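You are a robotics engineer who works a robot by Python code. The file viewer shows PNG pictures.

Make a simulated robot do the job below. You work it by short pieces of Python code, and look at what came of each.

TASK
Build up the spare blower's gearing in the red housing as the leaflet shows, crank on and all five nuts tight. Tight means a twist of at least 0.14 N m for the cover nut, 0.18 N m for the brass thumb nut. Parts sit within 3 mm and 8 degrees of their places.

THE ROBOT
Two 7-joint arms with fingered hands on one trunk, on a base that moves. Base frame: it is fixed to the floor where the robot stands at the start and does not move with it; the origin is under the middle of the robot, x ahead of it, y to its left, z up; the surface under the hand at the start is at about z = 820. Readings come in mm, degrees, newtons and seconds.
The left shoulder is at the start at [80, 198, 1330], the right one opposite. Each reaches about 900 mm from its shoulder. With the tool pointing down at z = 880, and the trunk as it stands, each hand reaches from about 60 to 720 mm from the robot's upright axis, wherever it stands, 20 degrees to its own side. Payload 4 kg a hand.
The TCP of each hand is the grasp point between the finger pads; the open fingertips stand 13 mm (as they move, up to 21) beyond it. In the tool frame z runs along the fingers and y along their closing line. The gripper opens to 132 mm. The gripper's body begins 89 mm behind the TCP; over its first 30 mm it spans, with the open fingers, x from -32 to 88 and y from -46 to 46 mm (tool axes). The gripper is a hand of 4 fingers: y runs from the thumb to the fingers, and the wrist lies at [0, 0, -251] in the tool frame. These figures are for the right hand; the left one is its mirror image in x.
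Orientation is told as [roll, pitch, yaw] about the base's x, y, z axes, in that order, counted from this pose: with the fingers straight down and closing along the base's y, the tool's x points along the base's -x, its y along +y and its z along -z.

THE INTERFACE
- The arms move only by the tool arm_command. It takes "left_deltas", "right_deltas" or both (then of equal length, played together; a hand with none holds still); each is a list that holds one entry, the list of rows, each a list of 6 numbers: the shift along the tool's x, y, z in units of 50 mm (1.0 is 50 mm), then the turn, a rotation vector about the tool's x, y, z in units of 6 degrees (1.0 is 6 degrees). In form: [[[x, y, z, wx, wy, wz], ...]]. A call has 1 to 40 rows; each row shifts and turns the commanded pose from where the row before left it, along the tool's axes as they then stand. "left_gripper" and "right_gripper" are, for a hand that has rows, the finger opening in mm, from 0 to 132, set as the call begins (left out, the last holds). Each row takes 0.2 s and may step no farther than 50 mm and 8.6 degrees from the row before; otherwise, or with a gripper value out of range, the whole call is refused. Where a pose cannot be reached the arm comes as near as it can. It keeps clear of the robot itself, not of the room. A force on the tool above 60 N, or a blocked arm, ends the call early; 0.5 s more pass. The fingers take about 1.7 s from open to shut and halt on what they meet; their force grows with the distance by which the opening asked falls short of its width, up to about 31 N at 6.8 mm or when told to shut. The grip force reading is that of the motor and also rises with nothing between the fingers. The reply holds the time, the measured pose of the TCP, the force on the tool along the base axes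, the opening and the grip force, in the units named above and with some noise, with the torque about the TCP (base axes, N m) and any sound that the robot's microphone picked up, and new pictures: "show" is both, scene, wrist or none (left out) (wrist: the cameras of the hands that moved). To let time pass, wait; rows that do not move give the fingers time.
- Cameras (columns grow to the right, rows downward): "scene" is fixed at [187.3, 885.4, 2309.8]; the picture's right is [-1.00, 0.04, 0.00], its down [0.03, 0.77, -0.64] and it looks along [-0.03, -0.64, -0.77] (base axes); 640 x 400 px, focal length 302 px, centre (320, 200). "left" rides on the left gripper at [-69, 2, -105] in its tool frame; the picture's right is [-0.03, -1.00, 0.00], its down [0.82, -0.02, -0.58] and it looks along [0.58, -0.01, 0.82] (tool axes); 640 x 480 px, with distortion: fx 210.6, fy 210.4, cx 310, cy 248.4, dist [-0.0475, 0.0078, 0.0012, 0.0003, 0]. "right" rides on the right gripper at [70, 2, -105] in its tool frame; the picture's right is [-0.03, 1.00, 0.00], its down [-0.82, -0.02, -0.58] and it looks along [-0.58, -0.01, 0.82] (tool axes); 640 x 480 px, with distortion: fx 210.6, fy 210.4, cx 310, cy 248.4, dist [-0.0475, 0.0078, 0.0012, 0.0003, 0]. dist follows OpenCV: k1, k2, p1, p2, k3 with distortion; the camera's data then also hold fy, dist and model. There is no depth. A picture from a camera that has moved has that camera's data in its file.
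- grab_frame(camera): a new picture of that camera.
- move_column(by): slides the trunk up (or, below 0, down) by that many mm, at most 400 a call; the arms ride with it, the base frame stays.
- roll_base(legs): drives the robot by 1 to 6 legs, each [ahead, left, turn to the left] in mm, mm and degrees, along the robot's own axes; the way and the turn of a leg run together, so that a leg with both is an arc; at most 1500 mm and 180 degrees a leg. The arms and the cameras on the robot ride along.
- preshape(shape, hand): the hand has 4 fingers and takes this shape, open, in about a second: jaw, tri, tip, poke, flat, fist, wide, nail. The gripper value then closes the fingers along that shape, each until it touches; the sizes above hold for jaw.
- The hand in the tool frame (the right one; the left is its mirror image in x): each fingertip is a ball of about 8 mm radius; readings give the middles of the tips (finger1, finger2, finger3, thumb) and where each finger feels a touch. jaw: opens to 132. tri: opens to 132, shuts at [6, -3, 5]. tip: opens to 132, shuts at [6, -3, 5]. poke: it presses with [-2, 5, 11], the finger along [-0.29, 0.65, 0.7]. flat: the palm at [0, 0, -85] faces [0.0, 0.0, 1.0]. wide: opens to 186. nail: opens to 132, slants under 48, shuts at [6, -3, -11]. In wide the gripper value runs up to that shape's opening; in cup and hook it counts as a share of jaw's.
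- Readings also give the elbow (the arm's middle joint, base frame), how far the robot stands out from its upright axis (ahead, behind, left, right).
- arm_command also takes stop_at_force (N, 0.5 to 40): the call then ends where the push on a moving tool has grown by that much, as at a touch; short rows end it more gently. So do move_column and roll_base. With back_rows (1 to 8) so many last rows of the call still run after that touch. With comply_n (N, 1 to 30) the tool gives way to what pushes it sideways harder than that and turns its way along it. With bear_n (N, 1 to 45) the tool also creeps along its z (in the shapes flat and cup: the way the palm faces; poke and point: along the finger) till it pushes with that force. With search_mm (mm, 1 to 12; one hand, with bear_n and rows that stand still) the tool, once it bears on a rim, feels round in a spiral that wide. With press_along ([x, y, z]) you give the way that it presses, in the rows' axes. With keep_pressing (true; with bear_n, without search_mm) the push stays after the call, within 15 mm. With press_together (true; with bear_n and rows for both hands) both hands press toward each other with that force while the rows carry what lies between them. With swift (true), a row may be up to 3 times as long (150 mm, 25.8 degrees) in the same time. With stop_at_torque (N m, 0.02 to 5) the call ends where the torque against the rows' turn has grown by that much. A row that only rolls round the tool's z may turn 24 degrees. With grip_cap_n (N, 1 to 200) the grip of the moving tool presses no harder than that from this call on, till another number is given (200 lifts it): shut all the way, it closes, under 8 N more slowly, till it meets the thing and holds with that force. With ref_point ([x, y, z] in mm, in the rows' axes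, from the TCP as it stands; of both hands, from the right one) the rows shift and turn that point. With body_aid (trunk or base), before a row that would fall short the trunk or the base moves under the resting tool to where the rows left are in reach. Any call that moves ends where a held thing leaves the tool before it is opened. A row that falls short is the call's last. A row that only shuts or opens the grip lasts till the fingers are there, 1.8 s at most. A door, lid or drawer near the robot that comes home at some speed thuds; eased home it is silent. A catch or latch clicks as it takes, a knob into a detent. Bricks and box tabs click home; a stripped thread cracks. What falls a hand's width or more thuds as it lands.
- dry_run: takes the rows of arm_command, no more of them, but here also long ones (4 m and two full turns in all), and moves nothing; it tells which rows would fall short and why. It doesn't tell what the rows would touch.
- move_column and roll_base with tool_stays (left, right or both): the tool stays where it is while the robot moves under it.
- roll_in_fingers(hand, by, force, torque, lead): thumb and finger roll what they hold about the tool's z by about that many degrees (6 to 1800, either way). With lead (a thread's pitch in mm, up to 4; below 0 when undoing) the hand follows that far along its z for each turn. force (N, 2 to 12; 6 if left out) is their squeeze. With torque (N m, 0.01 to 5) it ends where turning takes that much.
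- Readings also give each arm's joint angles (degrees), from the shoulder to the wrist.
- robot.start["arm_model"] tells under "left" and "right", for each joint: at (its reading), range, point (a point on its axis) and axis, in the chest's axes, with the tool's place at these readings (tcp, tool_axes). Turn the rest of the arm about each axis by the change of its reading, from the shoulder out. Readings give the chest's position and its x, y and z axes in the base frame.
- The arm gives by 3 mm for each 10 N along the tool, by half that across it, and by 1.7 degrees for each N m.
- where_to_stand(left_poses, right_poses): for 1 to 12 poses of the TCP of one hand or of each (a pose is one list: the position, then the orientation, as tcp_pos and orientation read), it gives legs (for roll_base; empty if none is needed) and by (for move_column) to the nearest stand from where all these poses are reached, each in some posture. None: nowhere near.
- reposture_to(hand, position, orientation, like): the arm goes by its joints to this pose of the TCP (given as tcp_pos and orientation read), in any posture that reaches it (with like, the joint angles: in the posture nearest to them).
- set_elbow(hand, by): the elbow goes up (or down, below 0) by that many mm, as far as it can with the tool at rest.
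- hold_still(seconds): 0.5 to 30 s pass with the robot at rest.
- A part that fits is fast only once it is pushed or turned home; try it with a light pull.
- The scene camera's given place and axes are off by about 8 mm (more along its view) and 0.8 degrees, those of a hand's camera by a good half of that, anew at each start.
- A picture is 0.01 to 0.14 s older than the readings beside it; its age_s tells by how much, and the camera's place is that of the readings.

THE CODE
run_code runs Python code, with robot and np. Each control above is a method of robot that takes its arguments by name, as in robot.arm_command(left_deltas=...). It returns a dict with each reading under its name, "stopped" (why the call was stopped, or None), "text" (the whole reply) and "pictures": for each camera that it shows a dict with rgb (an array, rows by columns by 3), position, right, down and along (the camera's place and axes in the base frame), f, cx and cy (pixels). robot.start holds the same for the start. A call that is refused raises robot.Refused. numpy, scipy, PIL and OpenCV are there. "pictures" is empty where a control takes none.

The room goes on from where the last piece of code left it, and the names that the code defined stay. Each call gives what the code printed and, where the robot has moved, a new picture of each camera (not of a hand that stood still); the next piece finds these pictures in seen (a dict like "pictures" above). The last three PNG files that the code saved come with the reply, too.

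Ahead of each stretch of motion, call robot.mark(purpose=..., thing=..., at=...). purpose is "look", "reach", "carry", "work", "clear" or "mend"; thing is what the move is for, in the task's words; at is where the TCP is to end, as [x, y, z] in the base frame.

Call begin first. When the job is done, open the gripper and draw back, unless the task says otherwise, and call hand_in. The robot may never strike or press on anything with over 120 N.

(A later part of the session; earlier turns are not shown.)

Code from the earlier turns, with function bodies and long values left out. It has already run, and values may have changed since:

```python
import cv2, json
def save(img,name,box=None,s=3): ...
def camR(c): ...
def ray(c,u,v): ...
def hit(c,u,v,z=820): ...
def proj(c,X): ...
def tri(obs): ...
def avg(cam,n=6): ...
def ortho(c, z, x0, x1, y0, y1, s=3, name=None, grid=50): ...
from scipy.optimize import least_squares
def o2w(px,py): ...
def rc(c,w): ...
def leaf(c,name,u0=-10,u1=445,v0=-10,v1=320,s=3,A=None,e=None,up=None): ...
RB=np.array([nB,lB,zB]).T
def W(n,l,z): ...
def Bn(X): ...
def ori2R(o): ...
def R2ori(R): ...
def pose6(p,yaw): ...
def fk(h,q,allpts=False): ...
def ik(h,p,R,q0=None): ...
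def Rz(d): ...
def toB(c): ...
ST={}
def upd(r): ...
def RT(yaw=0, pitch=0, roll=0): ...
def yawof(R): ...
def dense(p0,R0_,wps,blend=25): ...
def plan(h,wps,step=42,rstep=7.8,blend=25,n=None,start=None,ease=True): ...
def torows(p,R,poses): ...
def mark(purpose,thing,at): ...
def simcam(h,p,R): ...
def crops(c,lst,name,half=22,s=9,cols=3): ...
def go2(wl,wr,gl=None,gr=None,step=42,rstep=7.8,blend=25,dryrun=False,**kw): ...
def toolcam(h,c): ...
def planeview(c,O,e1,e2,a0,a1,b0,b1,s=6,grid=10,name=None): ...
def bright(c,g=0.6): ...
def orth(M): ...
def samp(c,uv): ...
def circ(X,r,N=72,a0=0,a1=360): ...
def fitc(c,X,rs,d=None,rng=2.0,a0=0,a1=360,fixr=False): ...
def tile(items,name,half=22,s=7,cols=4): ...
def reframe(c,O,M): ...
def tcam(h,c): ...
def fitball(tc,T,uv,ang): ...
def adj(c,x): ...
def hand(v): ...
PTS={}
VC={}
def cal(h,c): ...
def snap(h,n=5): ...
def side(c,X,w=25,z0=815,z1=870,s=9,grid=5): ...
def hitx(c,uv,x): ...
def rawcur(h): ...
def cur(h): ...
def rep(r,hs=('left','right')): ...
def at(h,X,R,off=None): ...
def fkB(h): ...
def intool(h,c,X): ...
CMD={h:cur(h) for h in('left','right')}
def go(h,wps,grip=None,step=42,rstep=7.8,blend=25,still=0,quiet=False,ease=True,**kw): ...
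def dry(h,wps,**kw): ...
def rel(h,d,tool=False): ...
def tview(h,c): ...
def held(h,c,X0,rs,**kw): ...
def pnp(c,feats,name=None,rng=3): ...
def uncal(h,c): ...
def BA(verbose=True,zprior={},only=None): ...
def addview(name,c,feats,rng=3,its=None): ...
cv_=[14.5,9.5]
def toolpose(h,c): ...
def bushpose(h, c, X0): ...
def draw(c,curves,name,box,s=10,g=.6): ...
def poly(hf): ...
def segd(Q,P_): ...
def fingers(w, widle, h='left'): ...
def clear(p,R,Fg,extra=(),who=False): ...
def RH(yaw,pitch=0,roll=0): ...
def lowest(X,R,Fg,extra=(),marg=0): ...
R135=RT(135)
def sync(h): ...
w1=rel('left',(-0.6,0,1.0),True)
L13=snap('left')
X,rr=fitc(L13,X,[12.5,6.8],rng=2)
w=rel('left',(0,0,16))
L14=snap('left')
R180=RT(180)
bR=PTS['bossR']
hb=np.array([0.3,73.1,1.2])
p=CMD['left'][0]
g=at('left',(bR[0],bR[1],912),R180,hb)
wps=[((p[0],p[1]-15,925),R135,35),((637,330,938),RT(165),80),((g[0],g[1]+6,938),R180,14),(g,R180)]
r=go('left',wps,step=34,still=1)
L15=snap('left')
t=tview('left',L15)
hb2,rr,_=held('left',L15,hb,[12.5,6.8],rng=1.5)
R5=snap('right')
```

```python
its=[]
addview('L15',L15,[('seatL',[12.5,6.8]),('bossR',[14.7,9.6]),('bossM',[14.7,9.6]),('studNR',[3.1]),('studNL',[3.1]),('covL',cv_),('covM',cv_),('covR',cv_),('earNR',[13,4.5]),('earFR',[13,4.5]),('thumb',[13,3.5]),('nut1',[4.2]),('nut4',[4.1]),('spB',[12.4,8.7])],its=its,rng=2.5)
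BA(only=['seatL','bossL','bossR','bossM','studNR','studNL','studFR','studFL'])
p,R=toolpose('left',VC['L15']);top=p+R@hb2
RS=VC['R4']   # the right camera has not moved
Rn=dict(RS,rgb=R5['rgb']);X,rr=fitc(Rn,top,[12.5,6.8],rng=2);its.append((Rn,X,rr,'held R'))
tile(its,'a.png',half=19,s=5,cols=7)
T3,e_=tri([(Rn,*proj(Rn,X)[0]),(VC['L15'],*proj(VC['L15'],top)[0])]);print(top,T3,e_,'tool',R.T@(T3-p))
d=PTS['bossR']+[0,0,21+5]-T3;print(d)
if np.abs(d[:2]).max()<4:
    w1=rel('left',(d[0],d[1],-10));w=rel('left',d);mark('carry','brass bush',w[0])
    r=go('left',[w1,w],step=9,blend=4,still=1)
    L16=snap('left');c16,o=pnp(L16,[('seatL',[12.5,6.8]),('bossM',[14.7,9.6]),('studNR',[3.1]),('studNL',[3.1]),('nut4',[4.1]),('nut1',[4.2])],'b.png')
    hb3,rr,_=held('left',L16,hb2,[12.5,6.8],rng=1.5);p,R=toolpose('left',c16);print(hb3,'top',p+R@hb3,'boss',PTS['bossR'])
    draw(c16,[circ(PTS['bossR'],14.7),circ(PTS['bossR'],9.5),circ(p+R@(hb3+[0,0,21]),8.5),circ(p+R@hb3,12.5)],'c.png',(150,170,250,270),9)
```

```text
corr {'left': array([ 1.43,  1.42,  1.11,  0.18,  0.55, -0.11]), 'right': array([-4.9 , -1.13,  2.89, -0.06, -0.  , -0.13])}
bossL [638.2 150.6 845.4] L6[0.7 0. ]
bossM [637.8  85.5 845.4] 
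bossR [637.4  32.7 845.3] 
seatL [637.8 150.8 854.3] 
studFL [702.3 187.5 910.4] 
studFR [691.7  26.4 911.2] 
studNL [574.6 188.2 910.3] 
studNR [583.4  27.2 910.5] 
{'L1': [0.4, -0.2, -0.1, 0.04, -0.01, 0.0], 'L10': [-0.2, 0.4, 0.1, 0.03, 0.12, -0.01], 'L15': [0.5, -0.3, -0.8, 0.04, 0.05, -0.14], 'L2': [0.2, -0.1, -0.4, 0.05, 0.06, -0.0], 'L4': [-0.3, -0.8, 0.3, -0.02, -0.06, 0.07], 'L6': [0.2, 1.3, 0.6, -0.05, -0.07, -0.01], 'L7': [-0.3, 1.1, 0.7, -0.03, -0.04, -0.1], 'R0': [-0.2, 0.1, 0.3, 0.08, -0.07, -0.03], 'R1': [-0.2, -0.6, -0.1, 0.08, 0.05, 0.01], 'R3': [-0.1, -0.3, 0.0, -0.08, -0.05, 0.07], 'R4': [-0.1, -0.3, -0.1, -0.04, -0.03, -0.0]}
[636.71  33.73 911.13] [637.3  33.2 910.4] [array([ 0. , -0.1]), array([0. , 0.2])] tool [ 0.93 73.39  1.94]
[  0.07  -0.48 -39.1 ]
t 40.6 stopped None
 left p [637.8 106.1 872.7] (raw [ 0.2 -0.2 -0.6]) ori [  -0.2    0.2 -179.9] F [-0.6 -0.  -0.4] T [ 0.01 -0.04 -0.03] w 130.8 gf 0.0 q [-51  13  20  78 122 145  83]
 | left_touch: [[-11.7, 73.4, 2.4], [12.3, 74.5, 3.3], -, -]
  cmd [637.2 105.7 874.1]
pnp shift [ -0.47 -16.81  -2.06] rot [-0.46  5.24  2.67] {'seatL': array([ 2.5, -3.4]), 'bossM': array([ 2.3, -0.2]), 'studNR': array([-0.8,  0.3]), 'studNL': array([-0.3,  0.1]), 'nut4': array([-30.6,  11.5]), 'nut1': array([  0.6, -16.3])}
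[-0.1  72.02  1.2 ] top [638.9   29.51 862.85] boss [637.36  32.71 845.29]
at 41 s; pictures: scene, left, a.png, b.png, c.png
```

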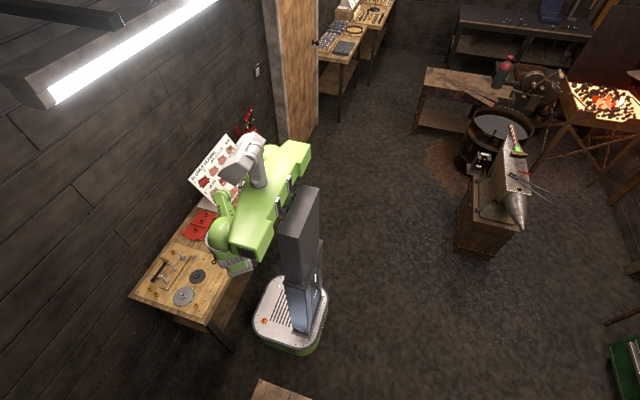

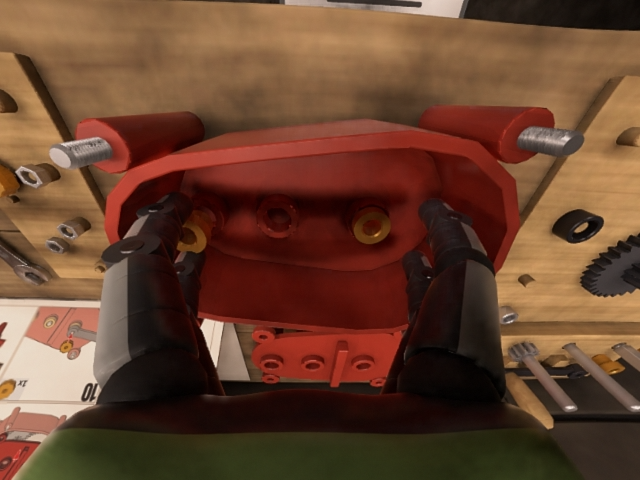

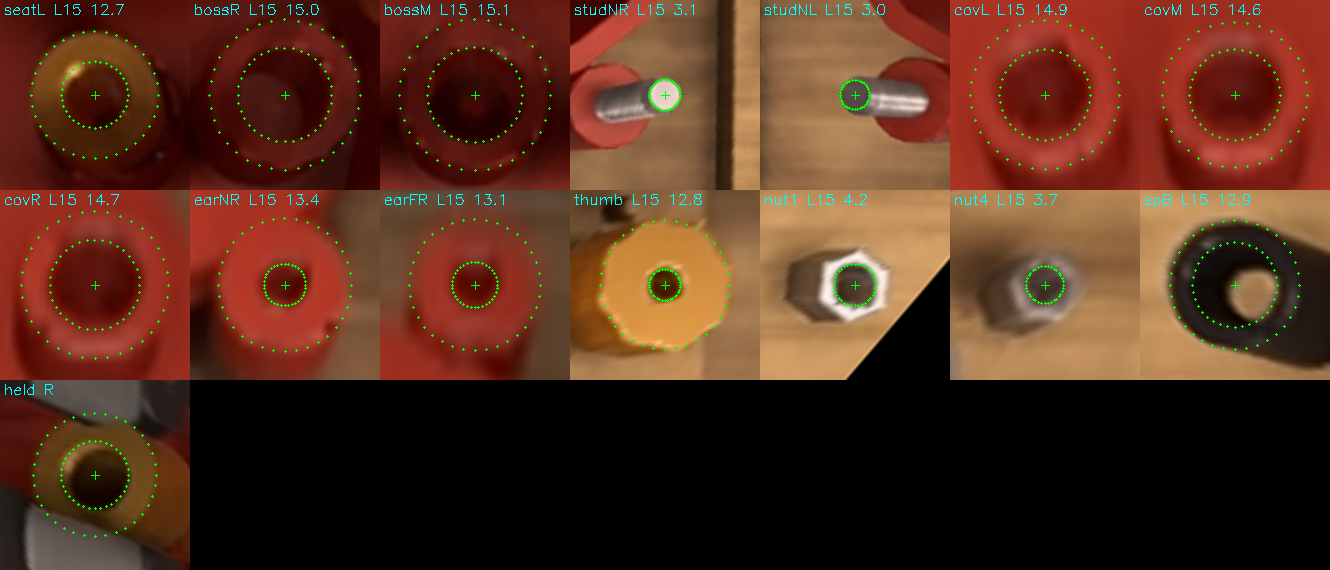

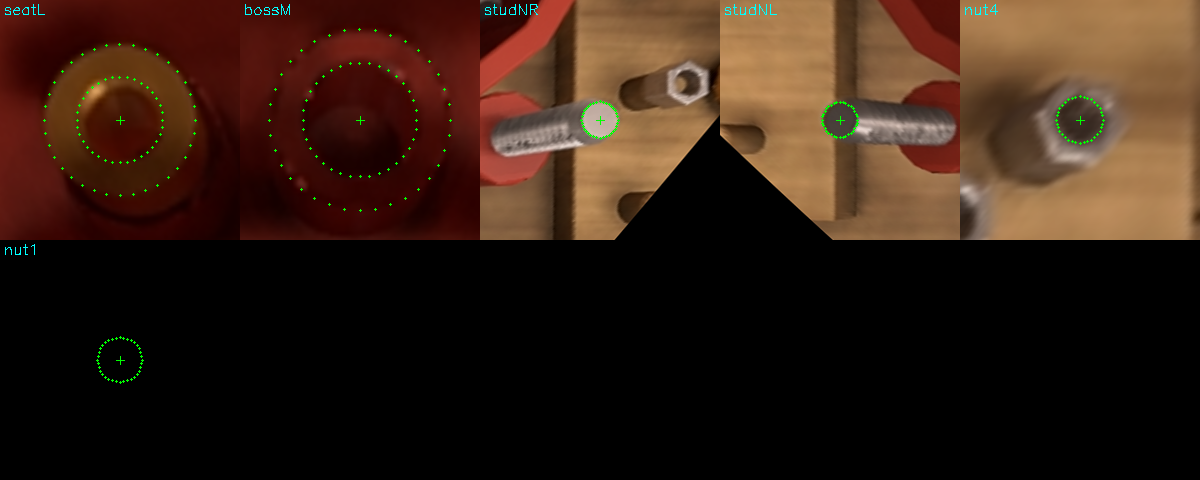

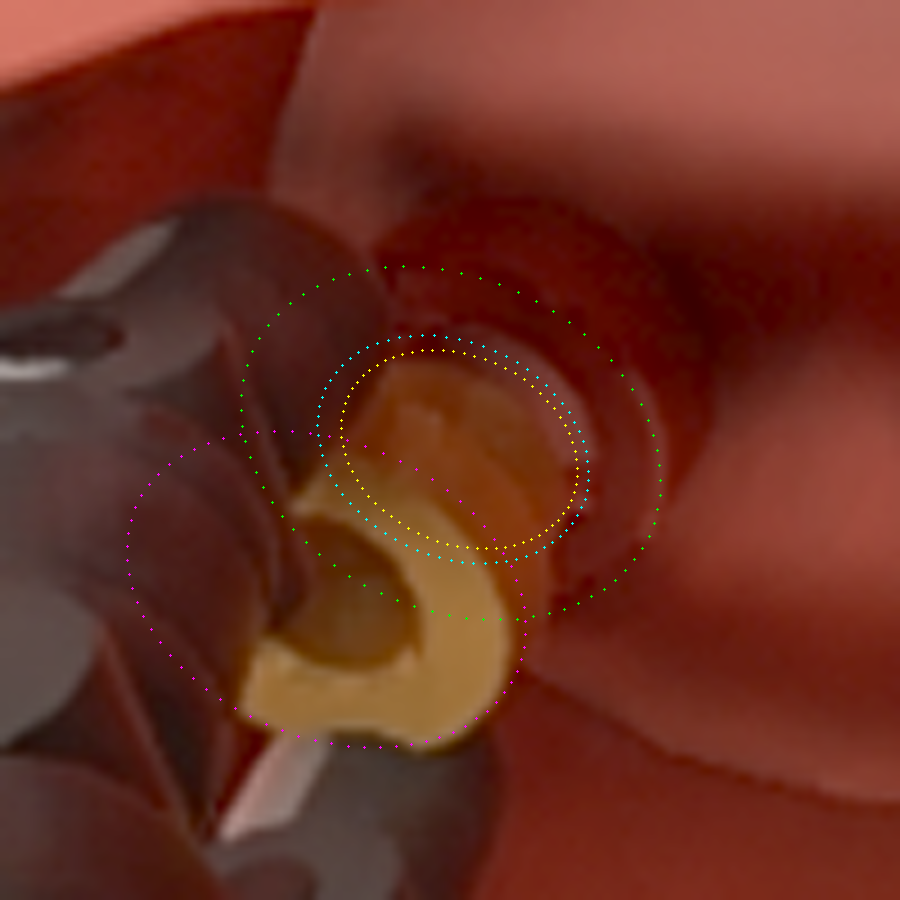

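```python
def pnp(c,feats,name=None,rng=2.5,quiet=False):
    obs=[];its=[]
    for k,rs,*kw in feats:
        u=proj(c,PTS[k])[0]
        if not(8<u[0]<632 and 8<u[1]<472): continue
        X,rr=fitc(c,PTS[k],rs,rng=rng,**(kw[0] if kw else {}));obs.append((k,proj(c,X)[0]));its.append((c,X,rr,k))
    def f(x):
        cc=adj(c,x);return np.concatenate([(proj(cc,PTS[k])[0]-uv)/np.hypot(.4,.3*210/np.linalg.norm(PTS[k]-c['position'])) for k,uv in obs]+[x[:3]/1.2,x[3:]/.15])
    r=least_squares(f,np.zeros(6),diff_step=None);r=least_squares(f,r.x,loss='soft_l1');cc=adj(c,r.x)
    if not quiet: print('pnp shift',(cc['position']-c['position']).round(2),'rot',r.x[3:].round(2),{k:(proj(cc,PTS[k])[0]-uv).round(1).tolist() for k,uv in obs})
    if name: tile(its,name,half=20,s=6,cols=min(6,len(its)))
    return cc,obs
c16,o=pnp(L16,[('seatL',[12.5,6.8]),('bossM',[14.7,9.6]),('studNR',[3.1]),('studNL',[3.1]),('nut4',[4.1]),('covL',cv_),('covR',cv_)])
p,R=toolpose('left',c16);hbm=np.array([0.9,73.4,1.9]);print('top',p+R@hbm,'boss',PTS['bossR'])
draw(c16,[circ(PTS['bossR'],14.7),circ(PTS['bossR'],9.5),circ(p+R@(hbm+[0,0,21]),8.5),circ(p+R@hbm,12.5)],'c.png',(150,170,250,270),9)
```

```text
pnp shift [-0.78 -0.56  0.19] rot [0.18 0.01 0.07] {'seatL': [0.2, -0.2], 'bossM': [-0.1, -0.1], 'studNR': [-0.3, -0.0], 'studNL': [-0.1, 0.5], 'nut4': [0.0, -0.3], 'covL': [0.4, -0.1], 'covR': [0.1, 0.0]}
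top [637.71  32.17 870.44] boss [637.36  32.71 845.29]
at 41 s; pictures: c.png
```

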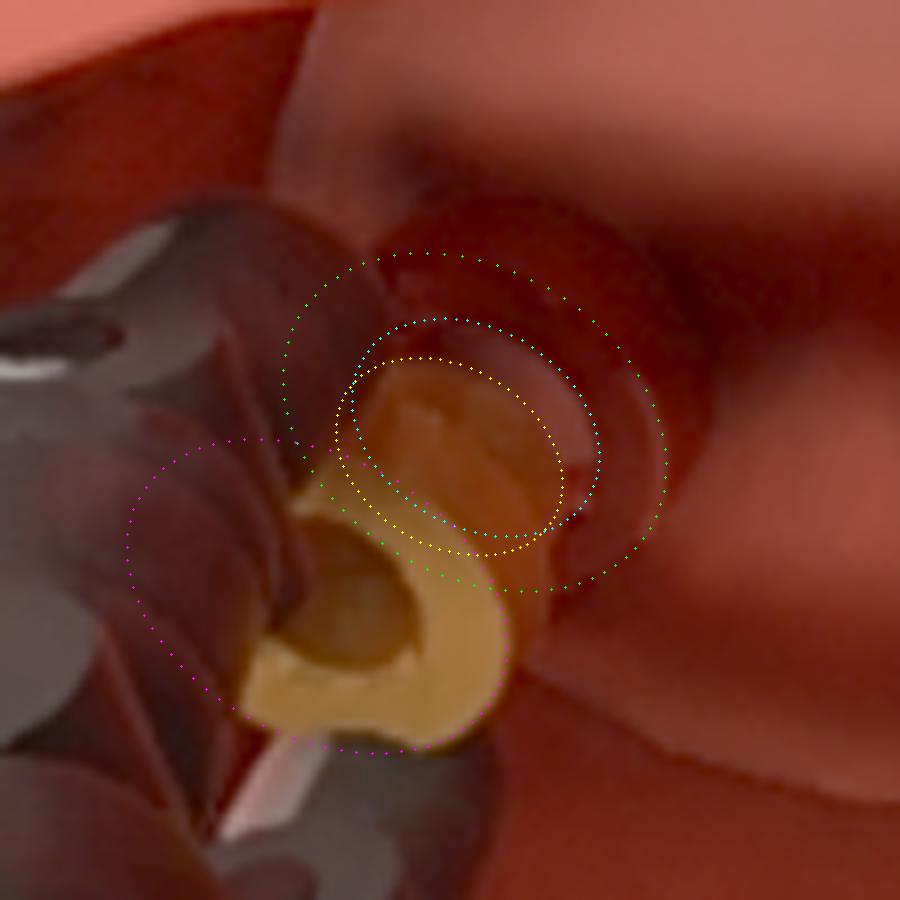

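```python
w1=rel('left',(-0.3,0.1,-2));w=rel('left',(-0.3,0.1,-18.5));mark('work','brass bush',w[0])
r=go('left',[w1,w],step=2,blend=.5,stop_at_force=6,ease=False);print(r['left_fingertips'])
L17=snap('left');c17,o=pnp(L17,[('seatL',[12.5,6.8]),('bossM',[14.7,9.6]),('studNR',[3.1]),('studNL',[3.1]),('covL',cv_),('covR',cv_)])
p,R=toolpose('left',c17);print('top',p+R@hbm,'boss',PTS['bossR'])
sR=PTS['bossR']+[0,0,9]
draw(c17,[circ(PTS['bossR'],14.7),circ(sR,12.5),circ(sR,6.8)],'c.png',(150,170,250,270),9)
```

```text
t 42.8 stopped None
 left p [637.4 105.5 855.9] (raw [-0.3 -0.3  0.4]) ori [  -0.1    0.1 -179.8] F [-0.2  1.3  2.8] T [-0.21  0.01 -0.04] w 131.0 gf 0.1 q [-50  14  17  78 126 140  87]
 | left_touch: [[-13.2, 74.2, 6.2], [13.2, 73.9, 6.1], -, -]
  cmd [636.9 105.8 855.6]
[[-17.4, 74.0, 5.1], [17.5, 74.0, 5.0], [18.1, -74.2, 5.1], [-18.8, -73.7, 5.3]]
pnp shift [-0.1  -0.04 -0.49] rot [ 0.04 -0.02  0.02] {'seatL': [-0.1, -0.0], 'bossM': [0.1, 0.1], 'covL': [0.1, -0.1], 'covR': [-0.2, -0.1]}
top [638.32  32.05 853.42] boss [637.36  32.71 845.29]
at 43 s; pictures: scene, left, c.png
```

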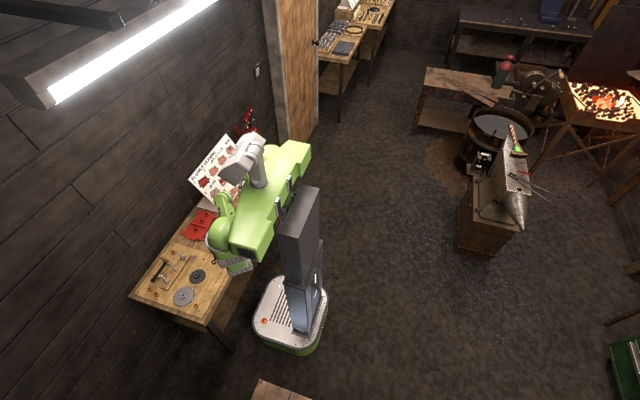

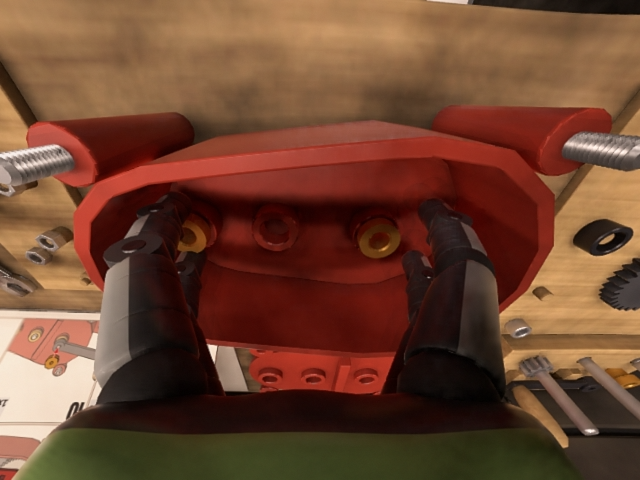

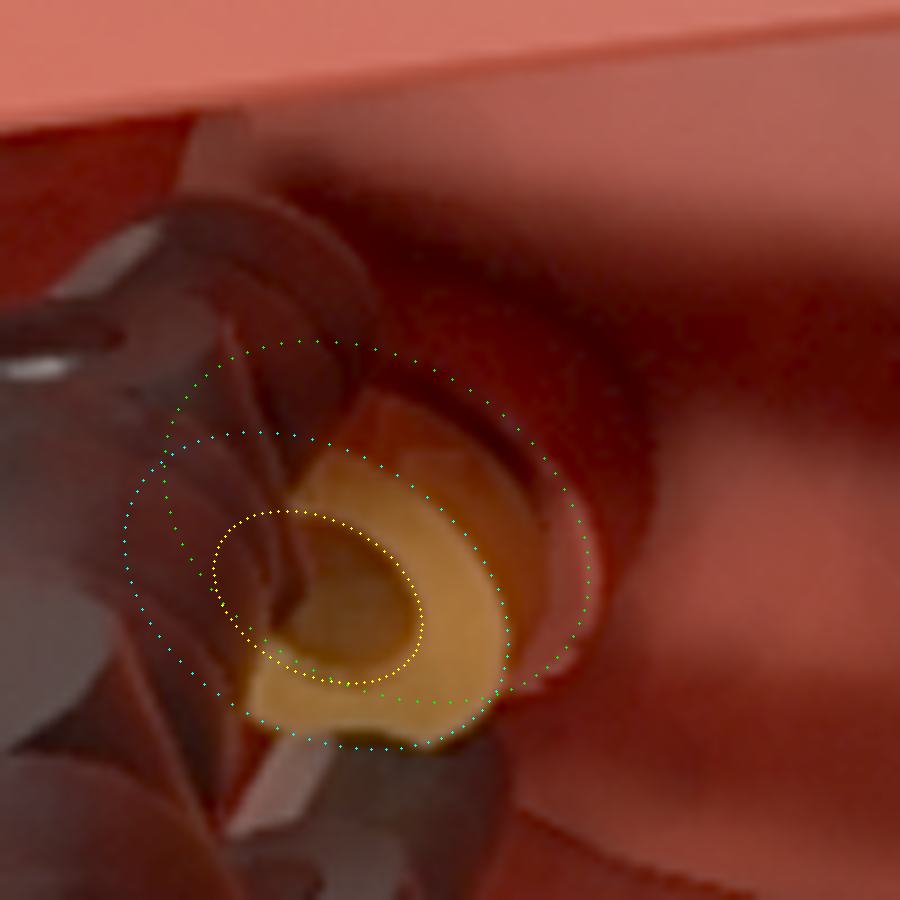

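```python
w1=rel('left',(0,14,0.6));mark('clear','brass bush',w1[0]+[0,0,70])
r=go('left',[w1],step=3.5,ease=False)
if 'left_touch' not in r:
    p=CMD['left'][0];r=go('left',[((p[0],p[1],928),R180)],step=24)
L18=snap('left');its=[];PTS['seatR']=PTS['bossR']+[0,0,9]
c18,o=pnp(L18,[('seatL',[12.5,6.8]),('bossM',[14.7,9.6]),('studNR',[3.1]),('studNL',[3.1]),('covL',cv_),('covR',cv_)])
X,rr=fitc(c18,PTS['seatR'],[12.5,6.8]);print(X,rr);tile([(bright(c18),X,rr,'seatR')],'a.png',half=30,s=8,cols=1)
ex=[(PTS['bossL'],14.7,845.4),(PTS['bossL'],12.5,854.5),(PTS['bossR'],14.7,845.4),(PTS['bossR'],12.5,854.5)]
for nm,Fg in(('grip',fingers(18,6)),('open',fingers(22,22))):
    print(nm,[(yaw,int(lowest(PTS['bossM'],RH(yaw),Fg,ex,marg=.5))) for yaw in range(0,360,10)])
```

```text
t 44.3 stopped None
 left p [636.1 120.1 855.9] (raw [ 0.3 -1.  -0.2]) ori [  0.3   0.1 180. ] F [-0.5 -0.8  3.1] T [-0.28 -0.07 -0.09] w 131.1 gf 0.1 q [-49  11  18  80 126 141  84]
 | left_touch: [-, [13.8, 81.6, 9.4], -, -]
  cmd [636.9 119.8 856.2]
pnp shift [ 0.87 -0.48  0.11] rot [ 0.02  0.01 -0.04] {'seatL': [-0.2, -0.1], 'bossM': [-0.2, -0.0], 'studNL': [0.0, 0.2], 'covL': [0.1, -0.1], 'covR': [0.1, 0.0]}
[635.88  31.94 854.29] [12.98  6.45]
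grip [(0, 855), (10, 846), (20, 871), (30, 882), (40, 883), (50, 882), (60, 878), (70, 873), (80, 866), (90, 859), (100, 867), (110, 874), (120, 880), (130, 883), (140, 883), (150, 882), (160, 873), (170, 846), (180, 860), (190, 881), (200, 883), (210, 883), (220, 882), (230, 877), (240, 870), (250, 862), (260, 860), (270, 859), (280, 855), (290, 862), (300, 870), (310, 876), (320, 881), (330, 883), (340, 882), (350, 879)]
open [(0, 875), (10, 849), (20, 885), (30, 895), (40, 897), (50, 896), (60, 893), (70, 889), (80, 885), (90, 881), (100, 886), (110, 890), (120, 894), (130, 897), (140, 898), (150, 897), (160, 886), (170, 851), (180, 880), (190, 894), (200, 898), (210, 897), (220, 895), (230, 892), (240, 888), (250, 883), (260, 870), (270, 865), (280, 870), (290, 883), (300, 887), (310, 892), (320, 895), (330, 897), (340, 897), (350, 892)]
at 44 s; pictures: scene, left, a.png
```

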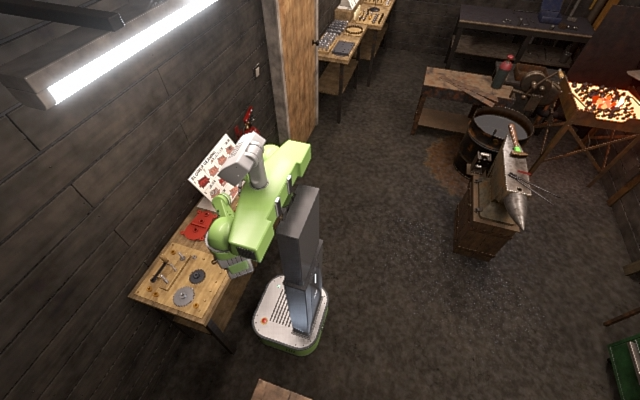

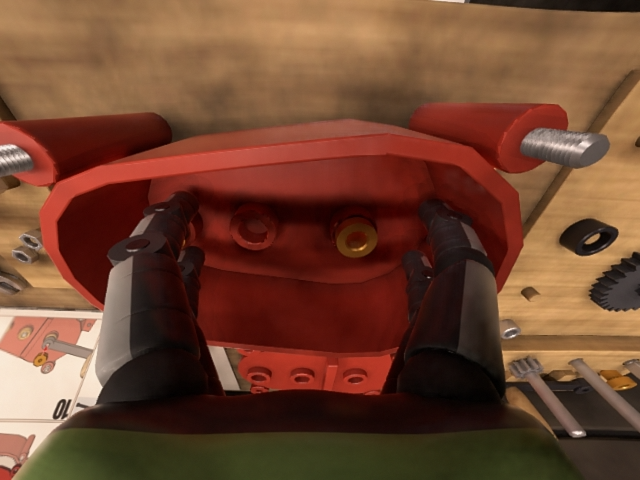

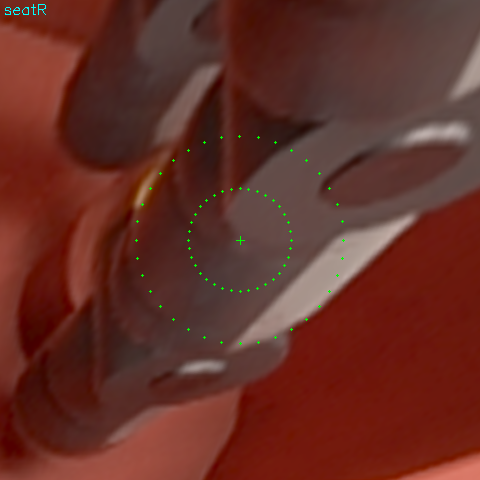

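```python
p=CMD['left'][0];r=go('left',[((p[0],p[1]+1,p[2]+12),R180,3),((p[0],p[1]+1,928),R180)],step=22)
L18=snap('left')
c18,o=pnp(L18,[('seatL',[12.5,6.8]),('bossM',[14.7,9.6]),('studNR',[3.1]),('studNL',[3.1]),('covL',cv_),('covR',cv_)])
X,rr=fitc(c18,PTS['seatR'],[12.5,6.8]);print(X,rr);tile([(bright(c18),X,rr,'seatR')],'a.png',half=30,s=8,cols=1)
for yaw in(165,168,170,172,175):
  for z in(860,853):
    R=RT(yaw);pp=at('left',(*PTS['bossM'][:2],z),R,(-18,0,4.3));print(yaw,z,clear(pp,R,fingers(18,6),ex,who=True),clear(pp,R,fingers(22,22),ex,who=True))
```

```text
t 45.8 stopped None
 left p [637.8 119.4 925.5] (raw [-1.9 -0.5  0.9]) ori [  -0.2    0.1 -180. ] F [ 0.2 -0.7  0. ] T [ 0.02  0.01 -0.01] w 130.9 gf 0.1 q [-49   6  37  74 107 163  66]
  cmd [636.9 120.8 928. ]
pnp shift [-1.04  0.36  0.55] rot [0.08 0.06 0.02] {'seatL': [0.6, 0.1], 'bossM': [0.1, -0.2], 'studNR': [-0.4, -0.3], 'studNL': [-0.3, 0.4], 'covL': [0.3, -0.0], 'covR': [0.1, -0.1]}
[636.88  33.03 854.29] [12.67  6.35]
165 860 [13.31 26.74  6.68  1.45] [10.33 23.41  4.24  0.43]
165 853 [ 8.84 24.33  5.37  0.95] [ 6.19 21.18  3.34  0.12]
168 860 [12.9  26.41  5.99  3.01] [ 9.84 22.98  3.03  2.46]
168 853 [ 8.3  23.94  4.34  2.74] [ 5.54 20.69  2.03  2.26]
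170 860 [12.67 26.22  4.98  4.11] [ 9.57 22.75  2.3   3.85]
170 853 [ 8.   23.73  3.73  3.99] [ 5.19 20.43  1.24  3.75]
172 860 [12.49 26.08  4.02  5.24] [ 9.36 22.57  1.63  5.26]
172 853 [ 7.76 23.55  3.16  5.24] [ 4.9  20.21  0.51  5.26]
175 860 [12.3  25.92  2.67  6.08] [ 9.13 22.36  0.7   6.94]
175 853 [ 7.51 23.36  1.61  6.08] [ 4.6  19.98 -0.44  6.94]
at 46 s; pictures: scene, left, a.png
```

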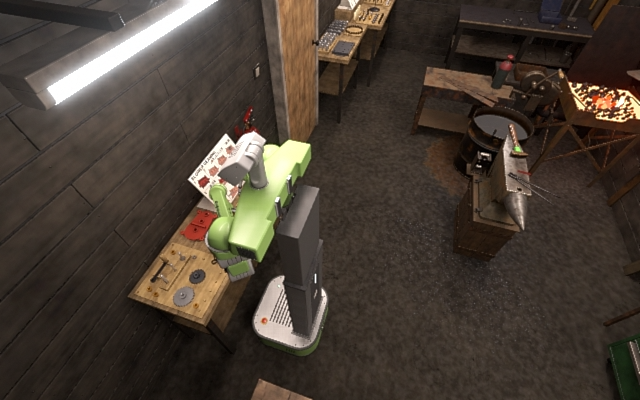

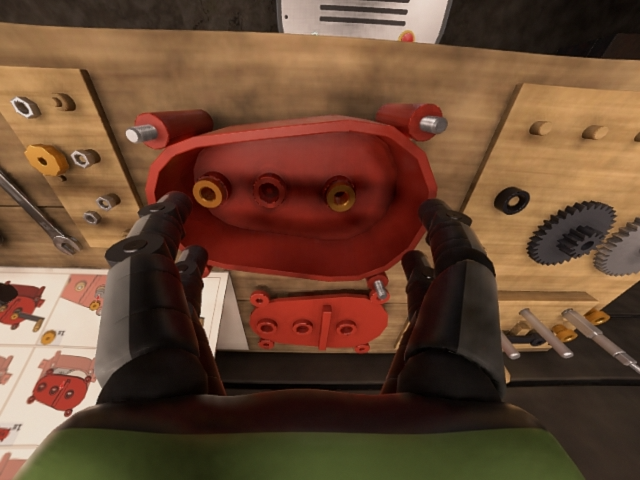

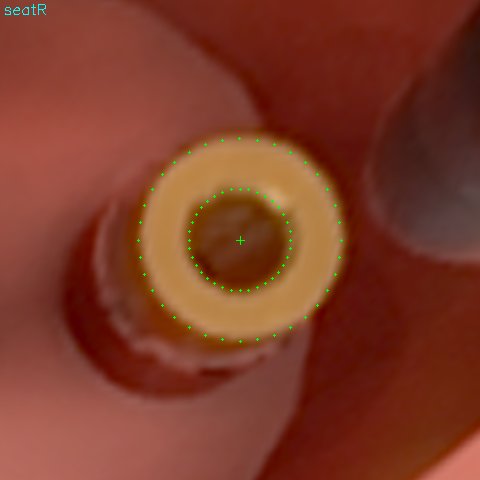

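```python
sync('left');R168=RT(168);bA=np.array([599.6,569.0,849.3])
g=at('left',(bA[0],bA[1],868),R168)
mark('reach','brass bush',g)
r=go('left',[((635,300,930),RT(176),60),((g[0],g[1]-12,905),R168,25),(g,R168)],grip=44,still=1)
L19=snap('left');X,rr=fitc(L19,bA,[12.5,6.8],rng=3);tt=intool('left',L19,X);print(X,rr,tt)
tile([(bright(L19),X,rr,'A')],'a.png',half=45,s=7,cols=1)
```

```text
t 48.5 stopped None
 left p [621.8 489.9 912. ] (raw [ 0.1  0.4 -1.1]) ori [  0.3  -0.1 169.8] F [ 0.8 -0.4  0. ] T [-0.02 -0.03  0.03] w 44.1 gf 0.1 q [  7 -43  67  90 116 153   9]
 | left hand out of reach, approached as far as the arm can: row 11 (row 11: the arm would meet the robot's body; short by 38.0 mm and 1.0 degrees)
  cmd [617.3 565.2 873. ]
[598.76 567.81 849.3 ] [12.82  6.31] [-36.36 -72.91  62.39]
at 48 s; pictures: scene, left, a.png
```

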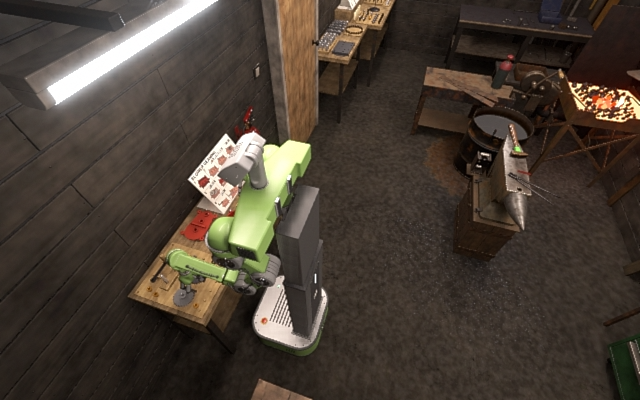

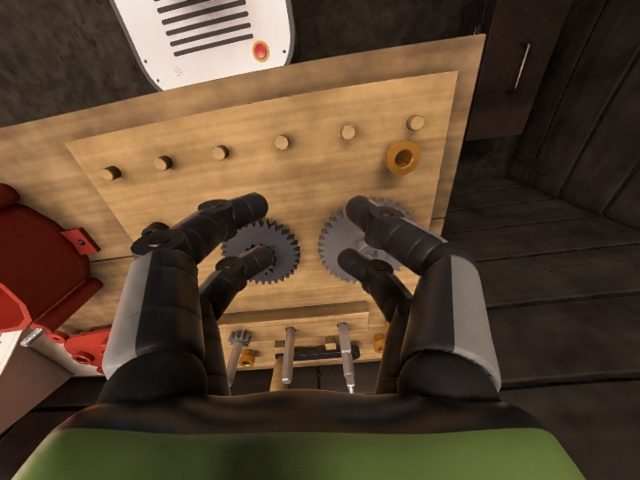

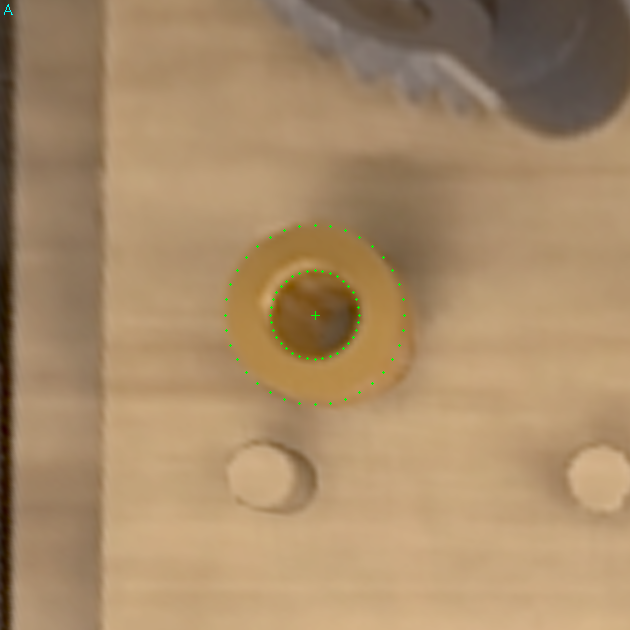

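```python
rr_=robot.dry_run(left_deltas=[[[0.]*6]]);print(rr_.keys(),rr_['text'])
import re
def cmdpose(h):
    t=robot.dry_run(**{h+'_deltas':[[[0.]*6]]})['text'];m=re.search(r'\(base frame\): (\[\[.*\]\])',t);T=np.array(json.loads(m.group(1)))@RB
    p,R=cur(h);return (T-np.array(ST[h+'_fingertips'])@R.T).mean(0)
print(cmdpose('left'),cur('left')[0]);sync('left')
for wps in([(g,R168)],[((630,520,885),R168),(g,R168)],[((g[0]+12,g[1]-20,885),R168),(g,R168),(g-[0,0,22],R168)]): dry('left',wps)
```

```text
dict_keys(['stopped', 'text', 'every row is in reach', 'left fingertips at the last pose, as now bent (base frame)', 'pictures']) every row is in reach
left fingertips at the last pose, as now bent (base frame): [[720.0, 234.0, 906.0], [752.0, 216.0, 906.0], [781.0, 268.0, 906.0], [750.0, 286.0, 906.0]]
[621.19 490.72 910.82] [621.78 489.88 911.97]
4 rows: every row is in reach
4 rows: every row is in reach
4 rows: every row is in reach
at 48 s; pictures: scene
```

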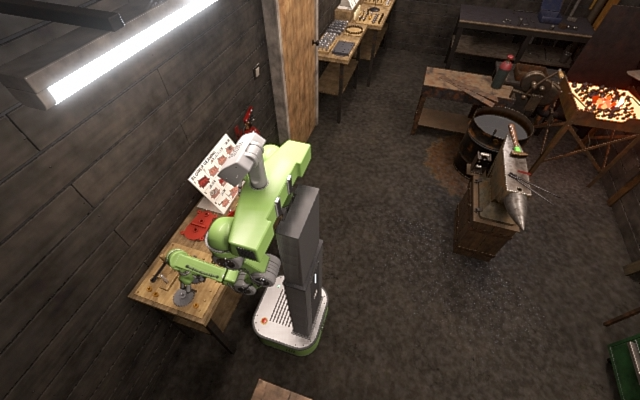

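```python
def go(h,wps,grip=None,step=42,rstep=7.8,blend=25,still=0,pre=0,quiet=False,ease=True,check=True,resync=False,**kw):
    rows,poses=plan(h,wps,step,rstep,blend,start=CMD[h],ease=ease) if wps else ([],[CMD[h]])
    if wps and check:
        t=robot.dry_run(**{h+'_deltas':[rows]})['text']
        if not t.startswith('every row'): raise RuntimeError('dry run: '+t)
    rows=[[0.]*6]*pre+rows+[[0.]*6]*still
    a={h+'_deltas':[rows]}
    if grip is not None: a[h+'_gripper']=float(grip)
    r=upd(robot.arm_command(**a,**kw));CMD[h]=poses[-1]
    if not quiet: rep(r,(h,));print('  cmd',CMD[h][0].round(1))
    if r['stopped'] or 'bear_n' in kw or 'comply_n' in kw or 'out of reach' in r['text'] or resync: sync(h)
    r['ok']=not(r['stopped'] or 'out of reach' in r['text'])
    return r
mark('reach','brass bush',g)
r=go('left',[((628,535,888),R168),(g,R168)],step=32,still=1,resync=True)
L19=snap('left');X,rr=fitc(L19,bA,[12.5,6.8],rng=3);tt=intool('left',L19,X);print(X,rr,tt)
d=tt-[-18.1,0,2.0]
if r['ok'] and np.abs(d[:2]).max()<5:
    w1=rel('left',(d[0],d[1],5),True);w=rel('left',d,True);mark('reach','brass bush',w[0])
    r=go('left',[w1,w],step=5,blend=2,stop_at_force=2.5)
    L20=snap('left');X,rr=fitc(L20,X,[12.5,6.8],rng=3);tt=intool('left',L20,X);print(X,rr,tt)
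    if r['ok'] and np.linalg.norm(tt[:2]-[-18.1,0])<2:
        r=go('left',[],grip=16,still=3,grip_cap_n=10)
        L20=snap('left');hb,rr,it=held('left',L20,tt,[12.5,6.8]);print(hb,rr)
        draw(tview('left',L20),[circ(hb,12.5),circ(hb,6.8),circ(hb+[0,0,21],6.2)],'a.png',(260,170,350,250),9)
```

```text
t 50.0 stopped None
 left p [617.9 567.4 874.1] (raw [-0.7  0.3 -1. ]) ori [  0.1   0.3 168.4] F [-0.7  0.5  0. ] T [-0.02 -0.01  0.02] w 44.1 gf 0.1 q [ 22 -37  59  88 124 142   1]
  cmd [617.3 565.2 873. ]
[600.53 568.28 849.3 ] [12.29  6.89] [-17.28   2.6   24.69]
t 51.7 stopped None
 left p [616.9 563.8 850.4] (raw [-0.6 -0.3 -1.5]) ori [  0.1   0.2 168.5] F [-0.1 -0.5 -0.3] T [0.04 0.01 0.02] w 44.1 gf 0.1 q [ 21 -35  54  89 128 137   5]
  cmd [617.9 564.8 850.9]
[599.6  568.48 849.3 ] [12.41  6.99] [-17.89  -1.16   1.05]
t 53.4 stopped None
 left p [617.9 562.9 851.3] (raw [-0.3  1.7 -1.2]) ori [ -0.    0.2 168.5] F [-1.5  0.3  0.6] T [ 0.03  0.01 -0.02] w 22.9 gf 4.1 q [ 21 -35  54  89 128 137   5]
 | left_mean force: [-0.24, -0.28, 0.08]
 | left_touch: [[-18.8, 11.9, 4.0], -, -, [-19.5, -13.1, 4.9]]
 | right_mean force: [0.16, -0.12, -0.01]
  cmd [617.9 564.8 850.9]
[-19.35  -0.64   1.05] [12.26  7.04]
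at 53 s; pictures: scene, left, a.png
```

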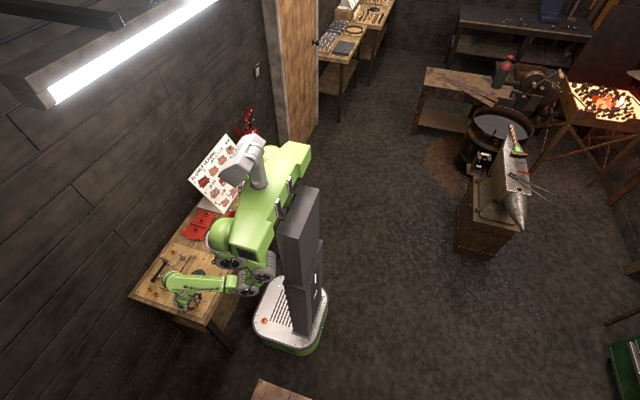

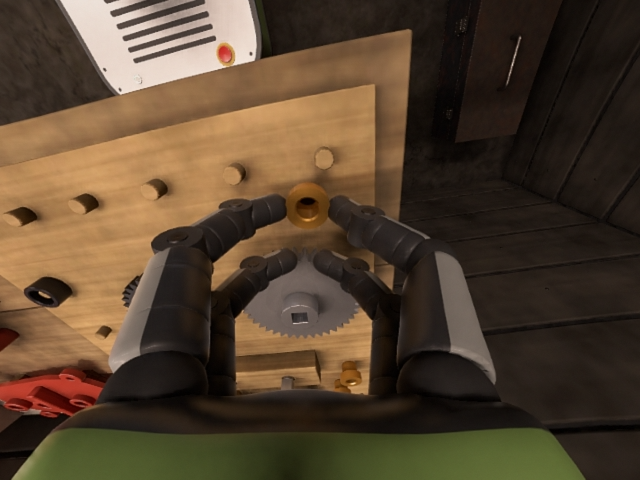

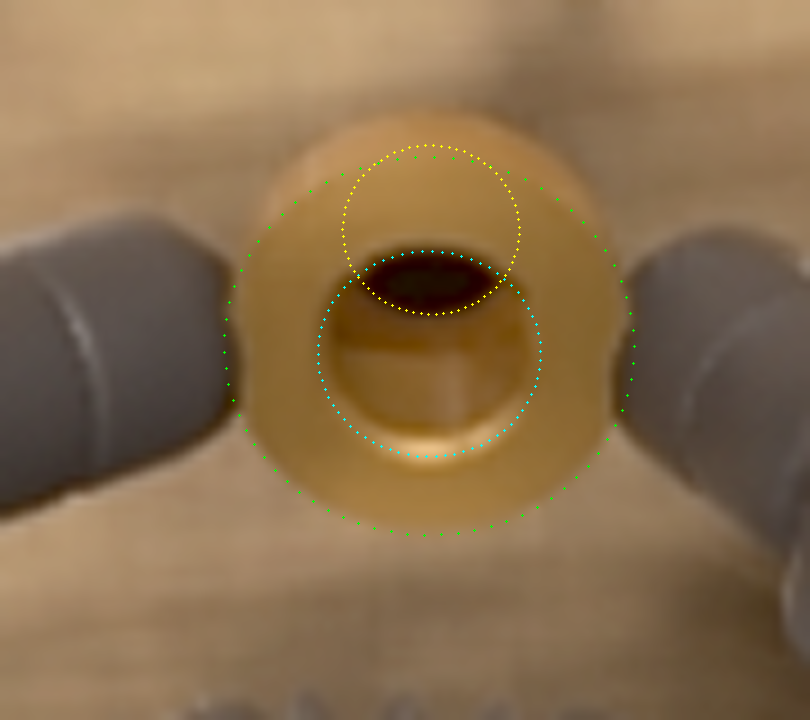

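```python
sync('left');p=CMD['left'][0];bM=PTS['bossM']
g=at('left',(bM[0],bM[1],882),R168,hb)
wps=[((p[0]+3,p[1],885),R168,15),((655,440,915),R168,60),((656,250,930),R168,50),((g[0],g[1]+5,930),R168,16),(g,R168)]
mark('carry','brass bush',g)
r=go('left',wps,step=36,pre=1,still=1,resync=True);print(r['left_fingertips'])
L21=snap('left');hb,rr,it=held('left',L21,hb,[12.5,6.8]);print(hb,rr)
c21,o=pnp(L21,[('seatL',[12.5,6.8]),('seatR',[12.5,6.8]),('studNR',[3.1]),('studNL',[3.1]),('covL',cv_),('covR',cv_),('nut4',[4.1]),('spB',[12.4,8.7])],'b.png')
p,R=toolpose('left',c21);top=p+R@hb;print('top',top,'boss',bM)
draw(c21,[circ(bM,14.7),circ(bM,9.5),circ(top,12.5),circ(p+R@(hb+[0,0,21]),6.2)],'a.png',(265,150,355,240),9)
```

```text
t 58.0 stopped None
 left p [654.5  80.  882. ] (raw [ 0.2 -0.1 -0.1]) ori [ -0.4  -0.1 168. ] F [ 0.5  0.7 -0.1] T [-0.03  0.03 -0.01] w 19.6 gf 9.4 q [-51  17  25  66 127 139  76]
 | left_touch: [[-17.9, 10.8, 4.1], -, -, [-19.0, -12.9, 4.7]]
  cmd [656.6  80.9 883.1]
[[-17.9, 17.6, 4.3], [18.3, 6.1, 0.4], [18.3, -5.8, 1.3], [-17.7, -18.0, 5.0]]
[-19.48  -1.01   1.05] [12.58  7.12]
pnp shift [-0.93  0.59 -0.33] rot [ 0.14 -0.06  0.02] {'seatL': [0.4, 0.2], 'seatR': [0.1, 0.8], 'studNR': [-0.3, -0.7], 'covL': [-4.0, -1.2], 'covR': [0.1, 0.2], 'nut4': [0.2, 0.0]}
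top [634.47  85.54 880.51] boss [637.83  85.53 845.45]
at 58 s; pictures: scene, left, b.png, a.png
```

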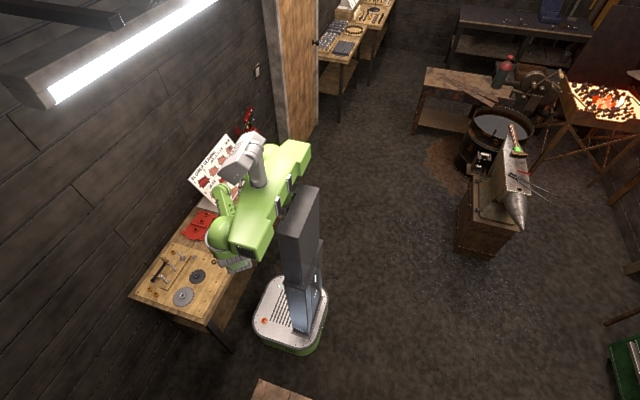

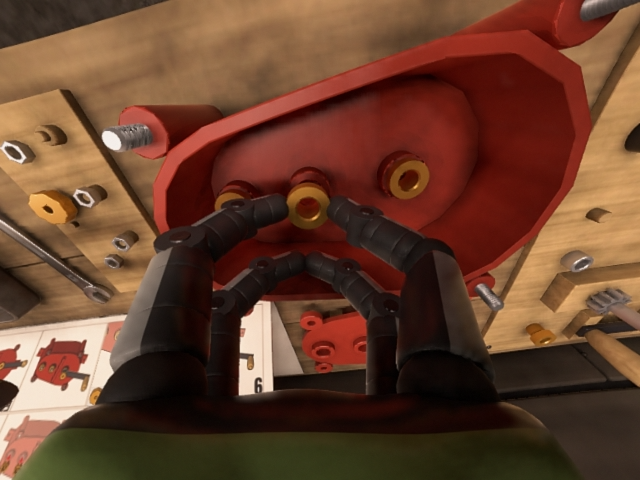

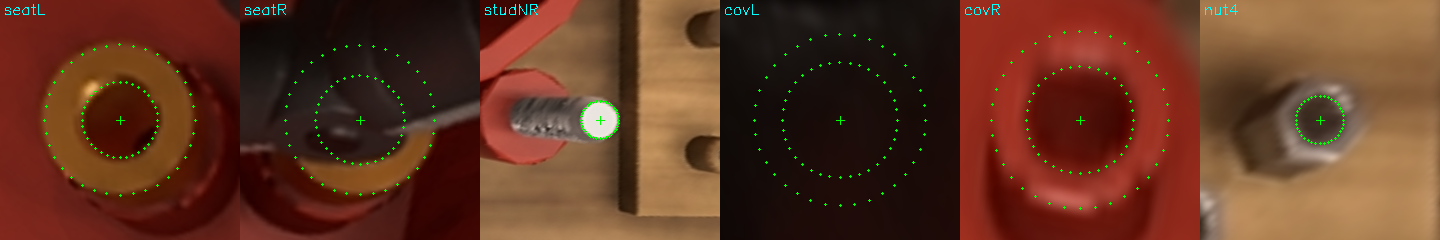

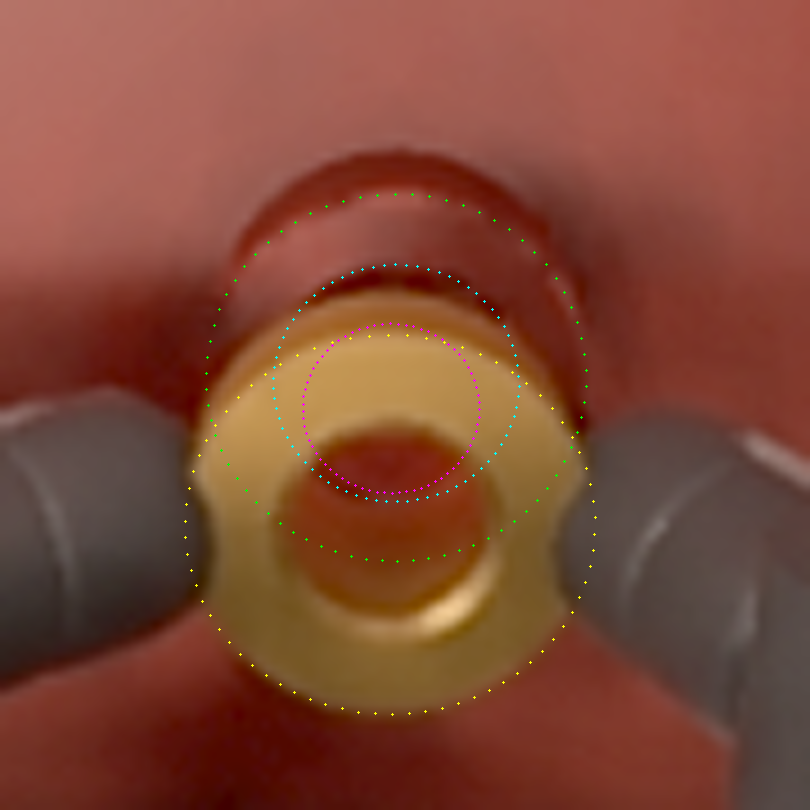

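```python
FT=[('seatL',[12.5,6.8]),('studNR',[3.1]),('covR',cv_),('nut4',[4.1])]
d=bM+[0,0,21+4]-top;w=rel('left',d);mark('carry','brass bush',w[0])
r=go('left',[rel('left',(d[0],d[1],d[2]/2)),w],step=5,blend=2,still=1)
L22=snap('left');hb,rr,it=held('left',L22,hb,[12.5,6.8]);c22,o=pnp(L22,FT);p,R=toolpose('left',c22);top=p+R@hb;print('top',top,'boss',bM)
d=bM-top
if np.abs(d[:2]).max()<2:
    w=rel('left',(d[0],d[1],d[2]+9-2.5));mark('work','brass bush',w[0])
    r=go('left',[rel('left',(d[0],d[1],-1.5)),w],step=2.5,blend=.5,stop_at_force=7,ease=False)
    L23=snap('left');hb,rr,it=held('left',L23,hb,[12.5,6.8]);c23,o=pnp(L23,FT);p,R=toolpose('left',c23);top=p+R@hb;print('top',top,'boss',bM)
    draw(c23,[circ(bM,14.7),circ(bM+[0,0,9],12.5)],'a.png',(265,160,355,240),9)
```

```text
t 59.4 stopped None
 left p [656.7  81.1 871.7] (raw [0.7 0.5 0.1]) ori [ -0.4  -0.2 167.9] F [ 0.5 -0.3 -0.6] T [-0.01  0.03  0.  ] w 19.6 gf 10.7 q [-51  18  23  66 129 136  77]
 | left_touch: [[-17.8, 11.9, 3.8], -, -, [-18.7, -12.8, 5.2]]
  cmd [658.   79.9 871.9]
pnp shift [ 0.12 -0.43  0.18] rot [ 0.01  0.07 -0.1 ] {'seatL': [-0.1, 0.0], 'studNR': [-0.2, -0.1], 'covR': [0.1, -0.1], 'nut4': [0.2, 0.1]}
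top [637.99  85.86 870.9 ] boss [637.83  85.53 845.45]
t 61.8 stopped stopped in row 8 (left hand): the force on the tool changed by as much as was asked; the commanded pose now lies on the row's line, as far along as the tool got
 left p [657.5  80.8 856.5] (raw [-0.8 -1.7  0.4]) ori [ -0.4  -0.1 167.9] F [0.7 1.5 0.9] T [-0.02  0.03 -0.03] w 20.6 gf 9.9 q [-51  18  20  65 132 132  80]
 | left_touch: [[-17.5, 11.4, 5.7], -, -, [-18.6, -13.3, 5.5]]
 | stopped in row 8 (left hand): the force on the tool changed by as much as was asked; the commanded pose now lies on the row's line, as far along as the tool got
  cmd [657.8  79.6 852.9]
pnp shift [-0.65 -0.89  0.29] rot [ 0.08  0.06 -0.07] {'seatL': [-0.1, 0.0], 'studNR': [-0.2, 0.0], 'covR': [0.1, -0.1], 'nut4': [0.2, 0.0]}
top [637.99  85.08 855.69] boss [637.83  85.53 845.45]
at 62 s; pictures: scene, left, a.png
```

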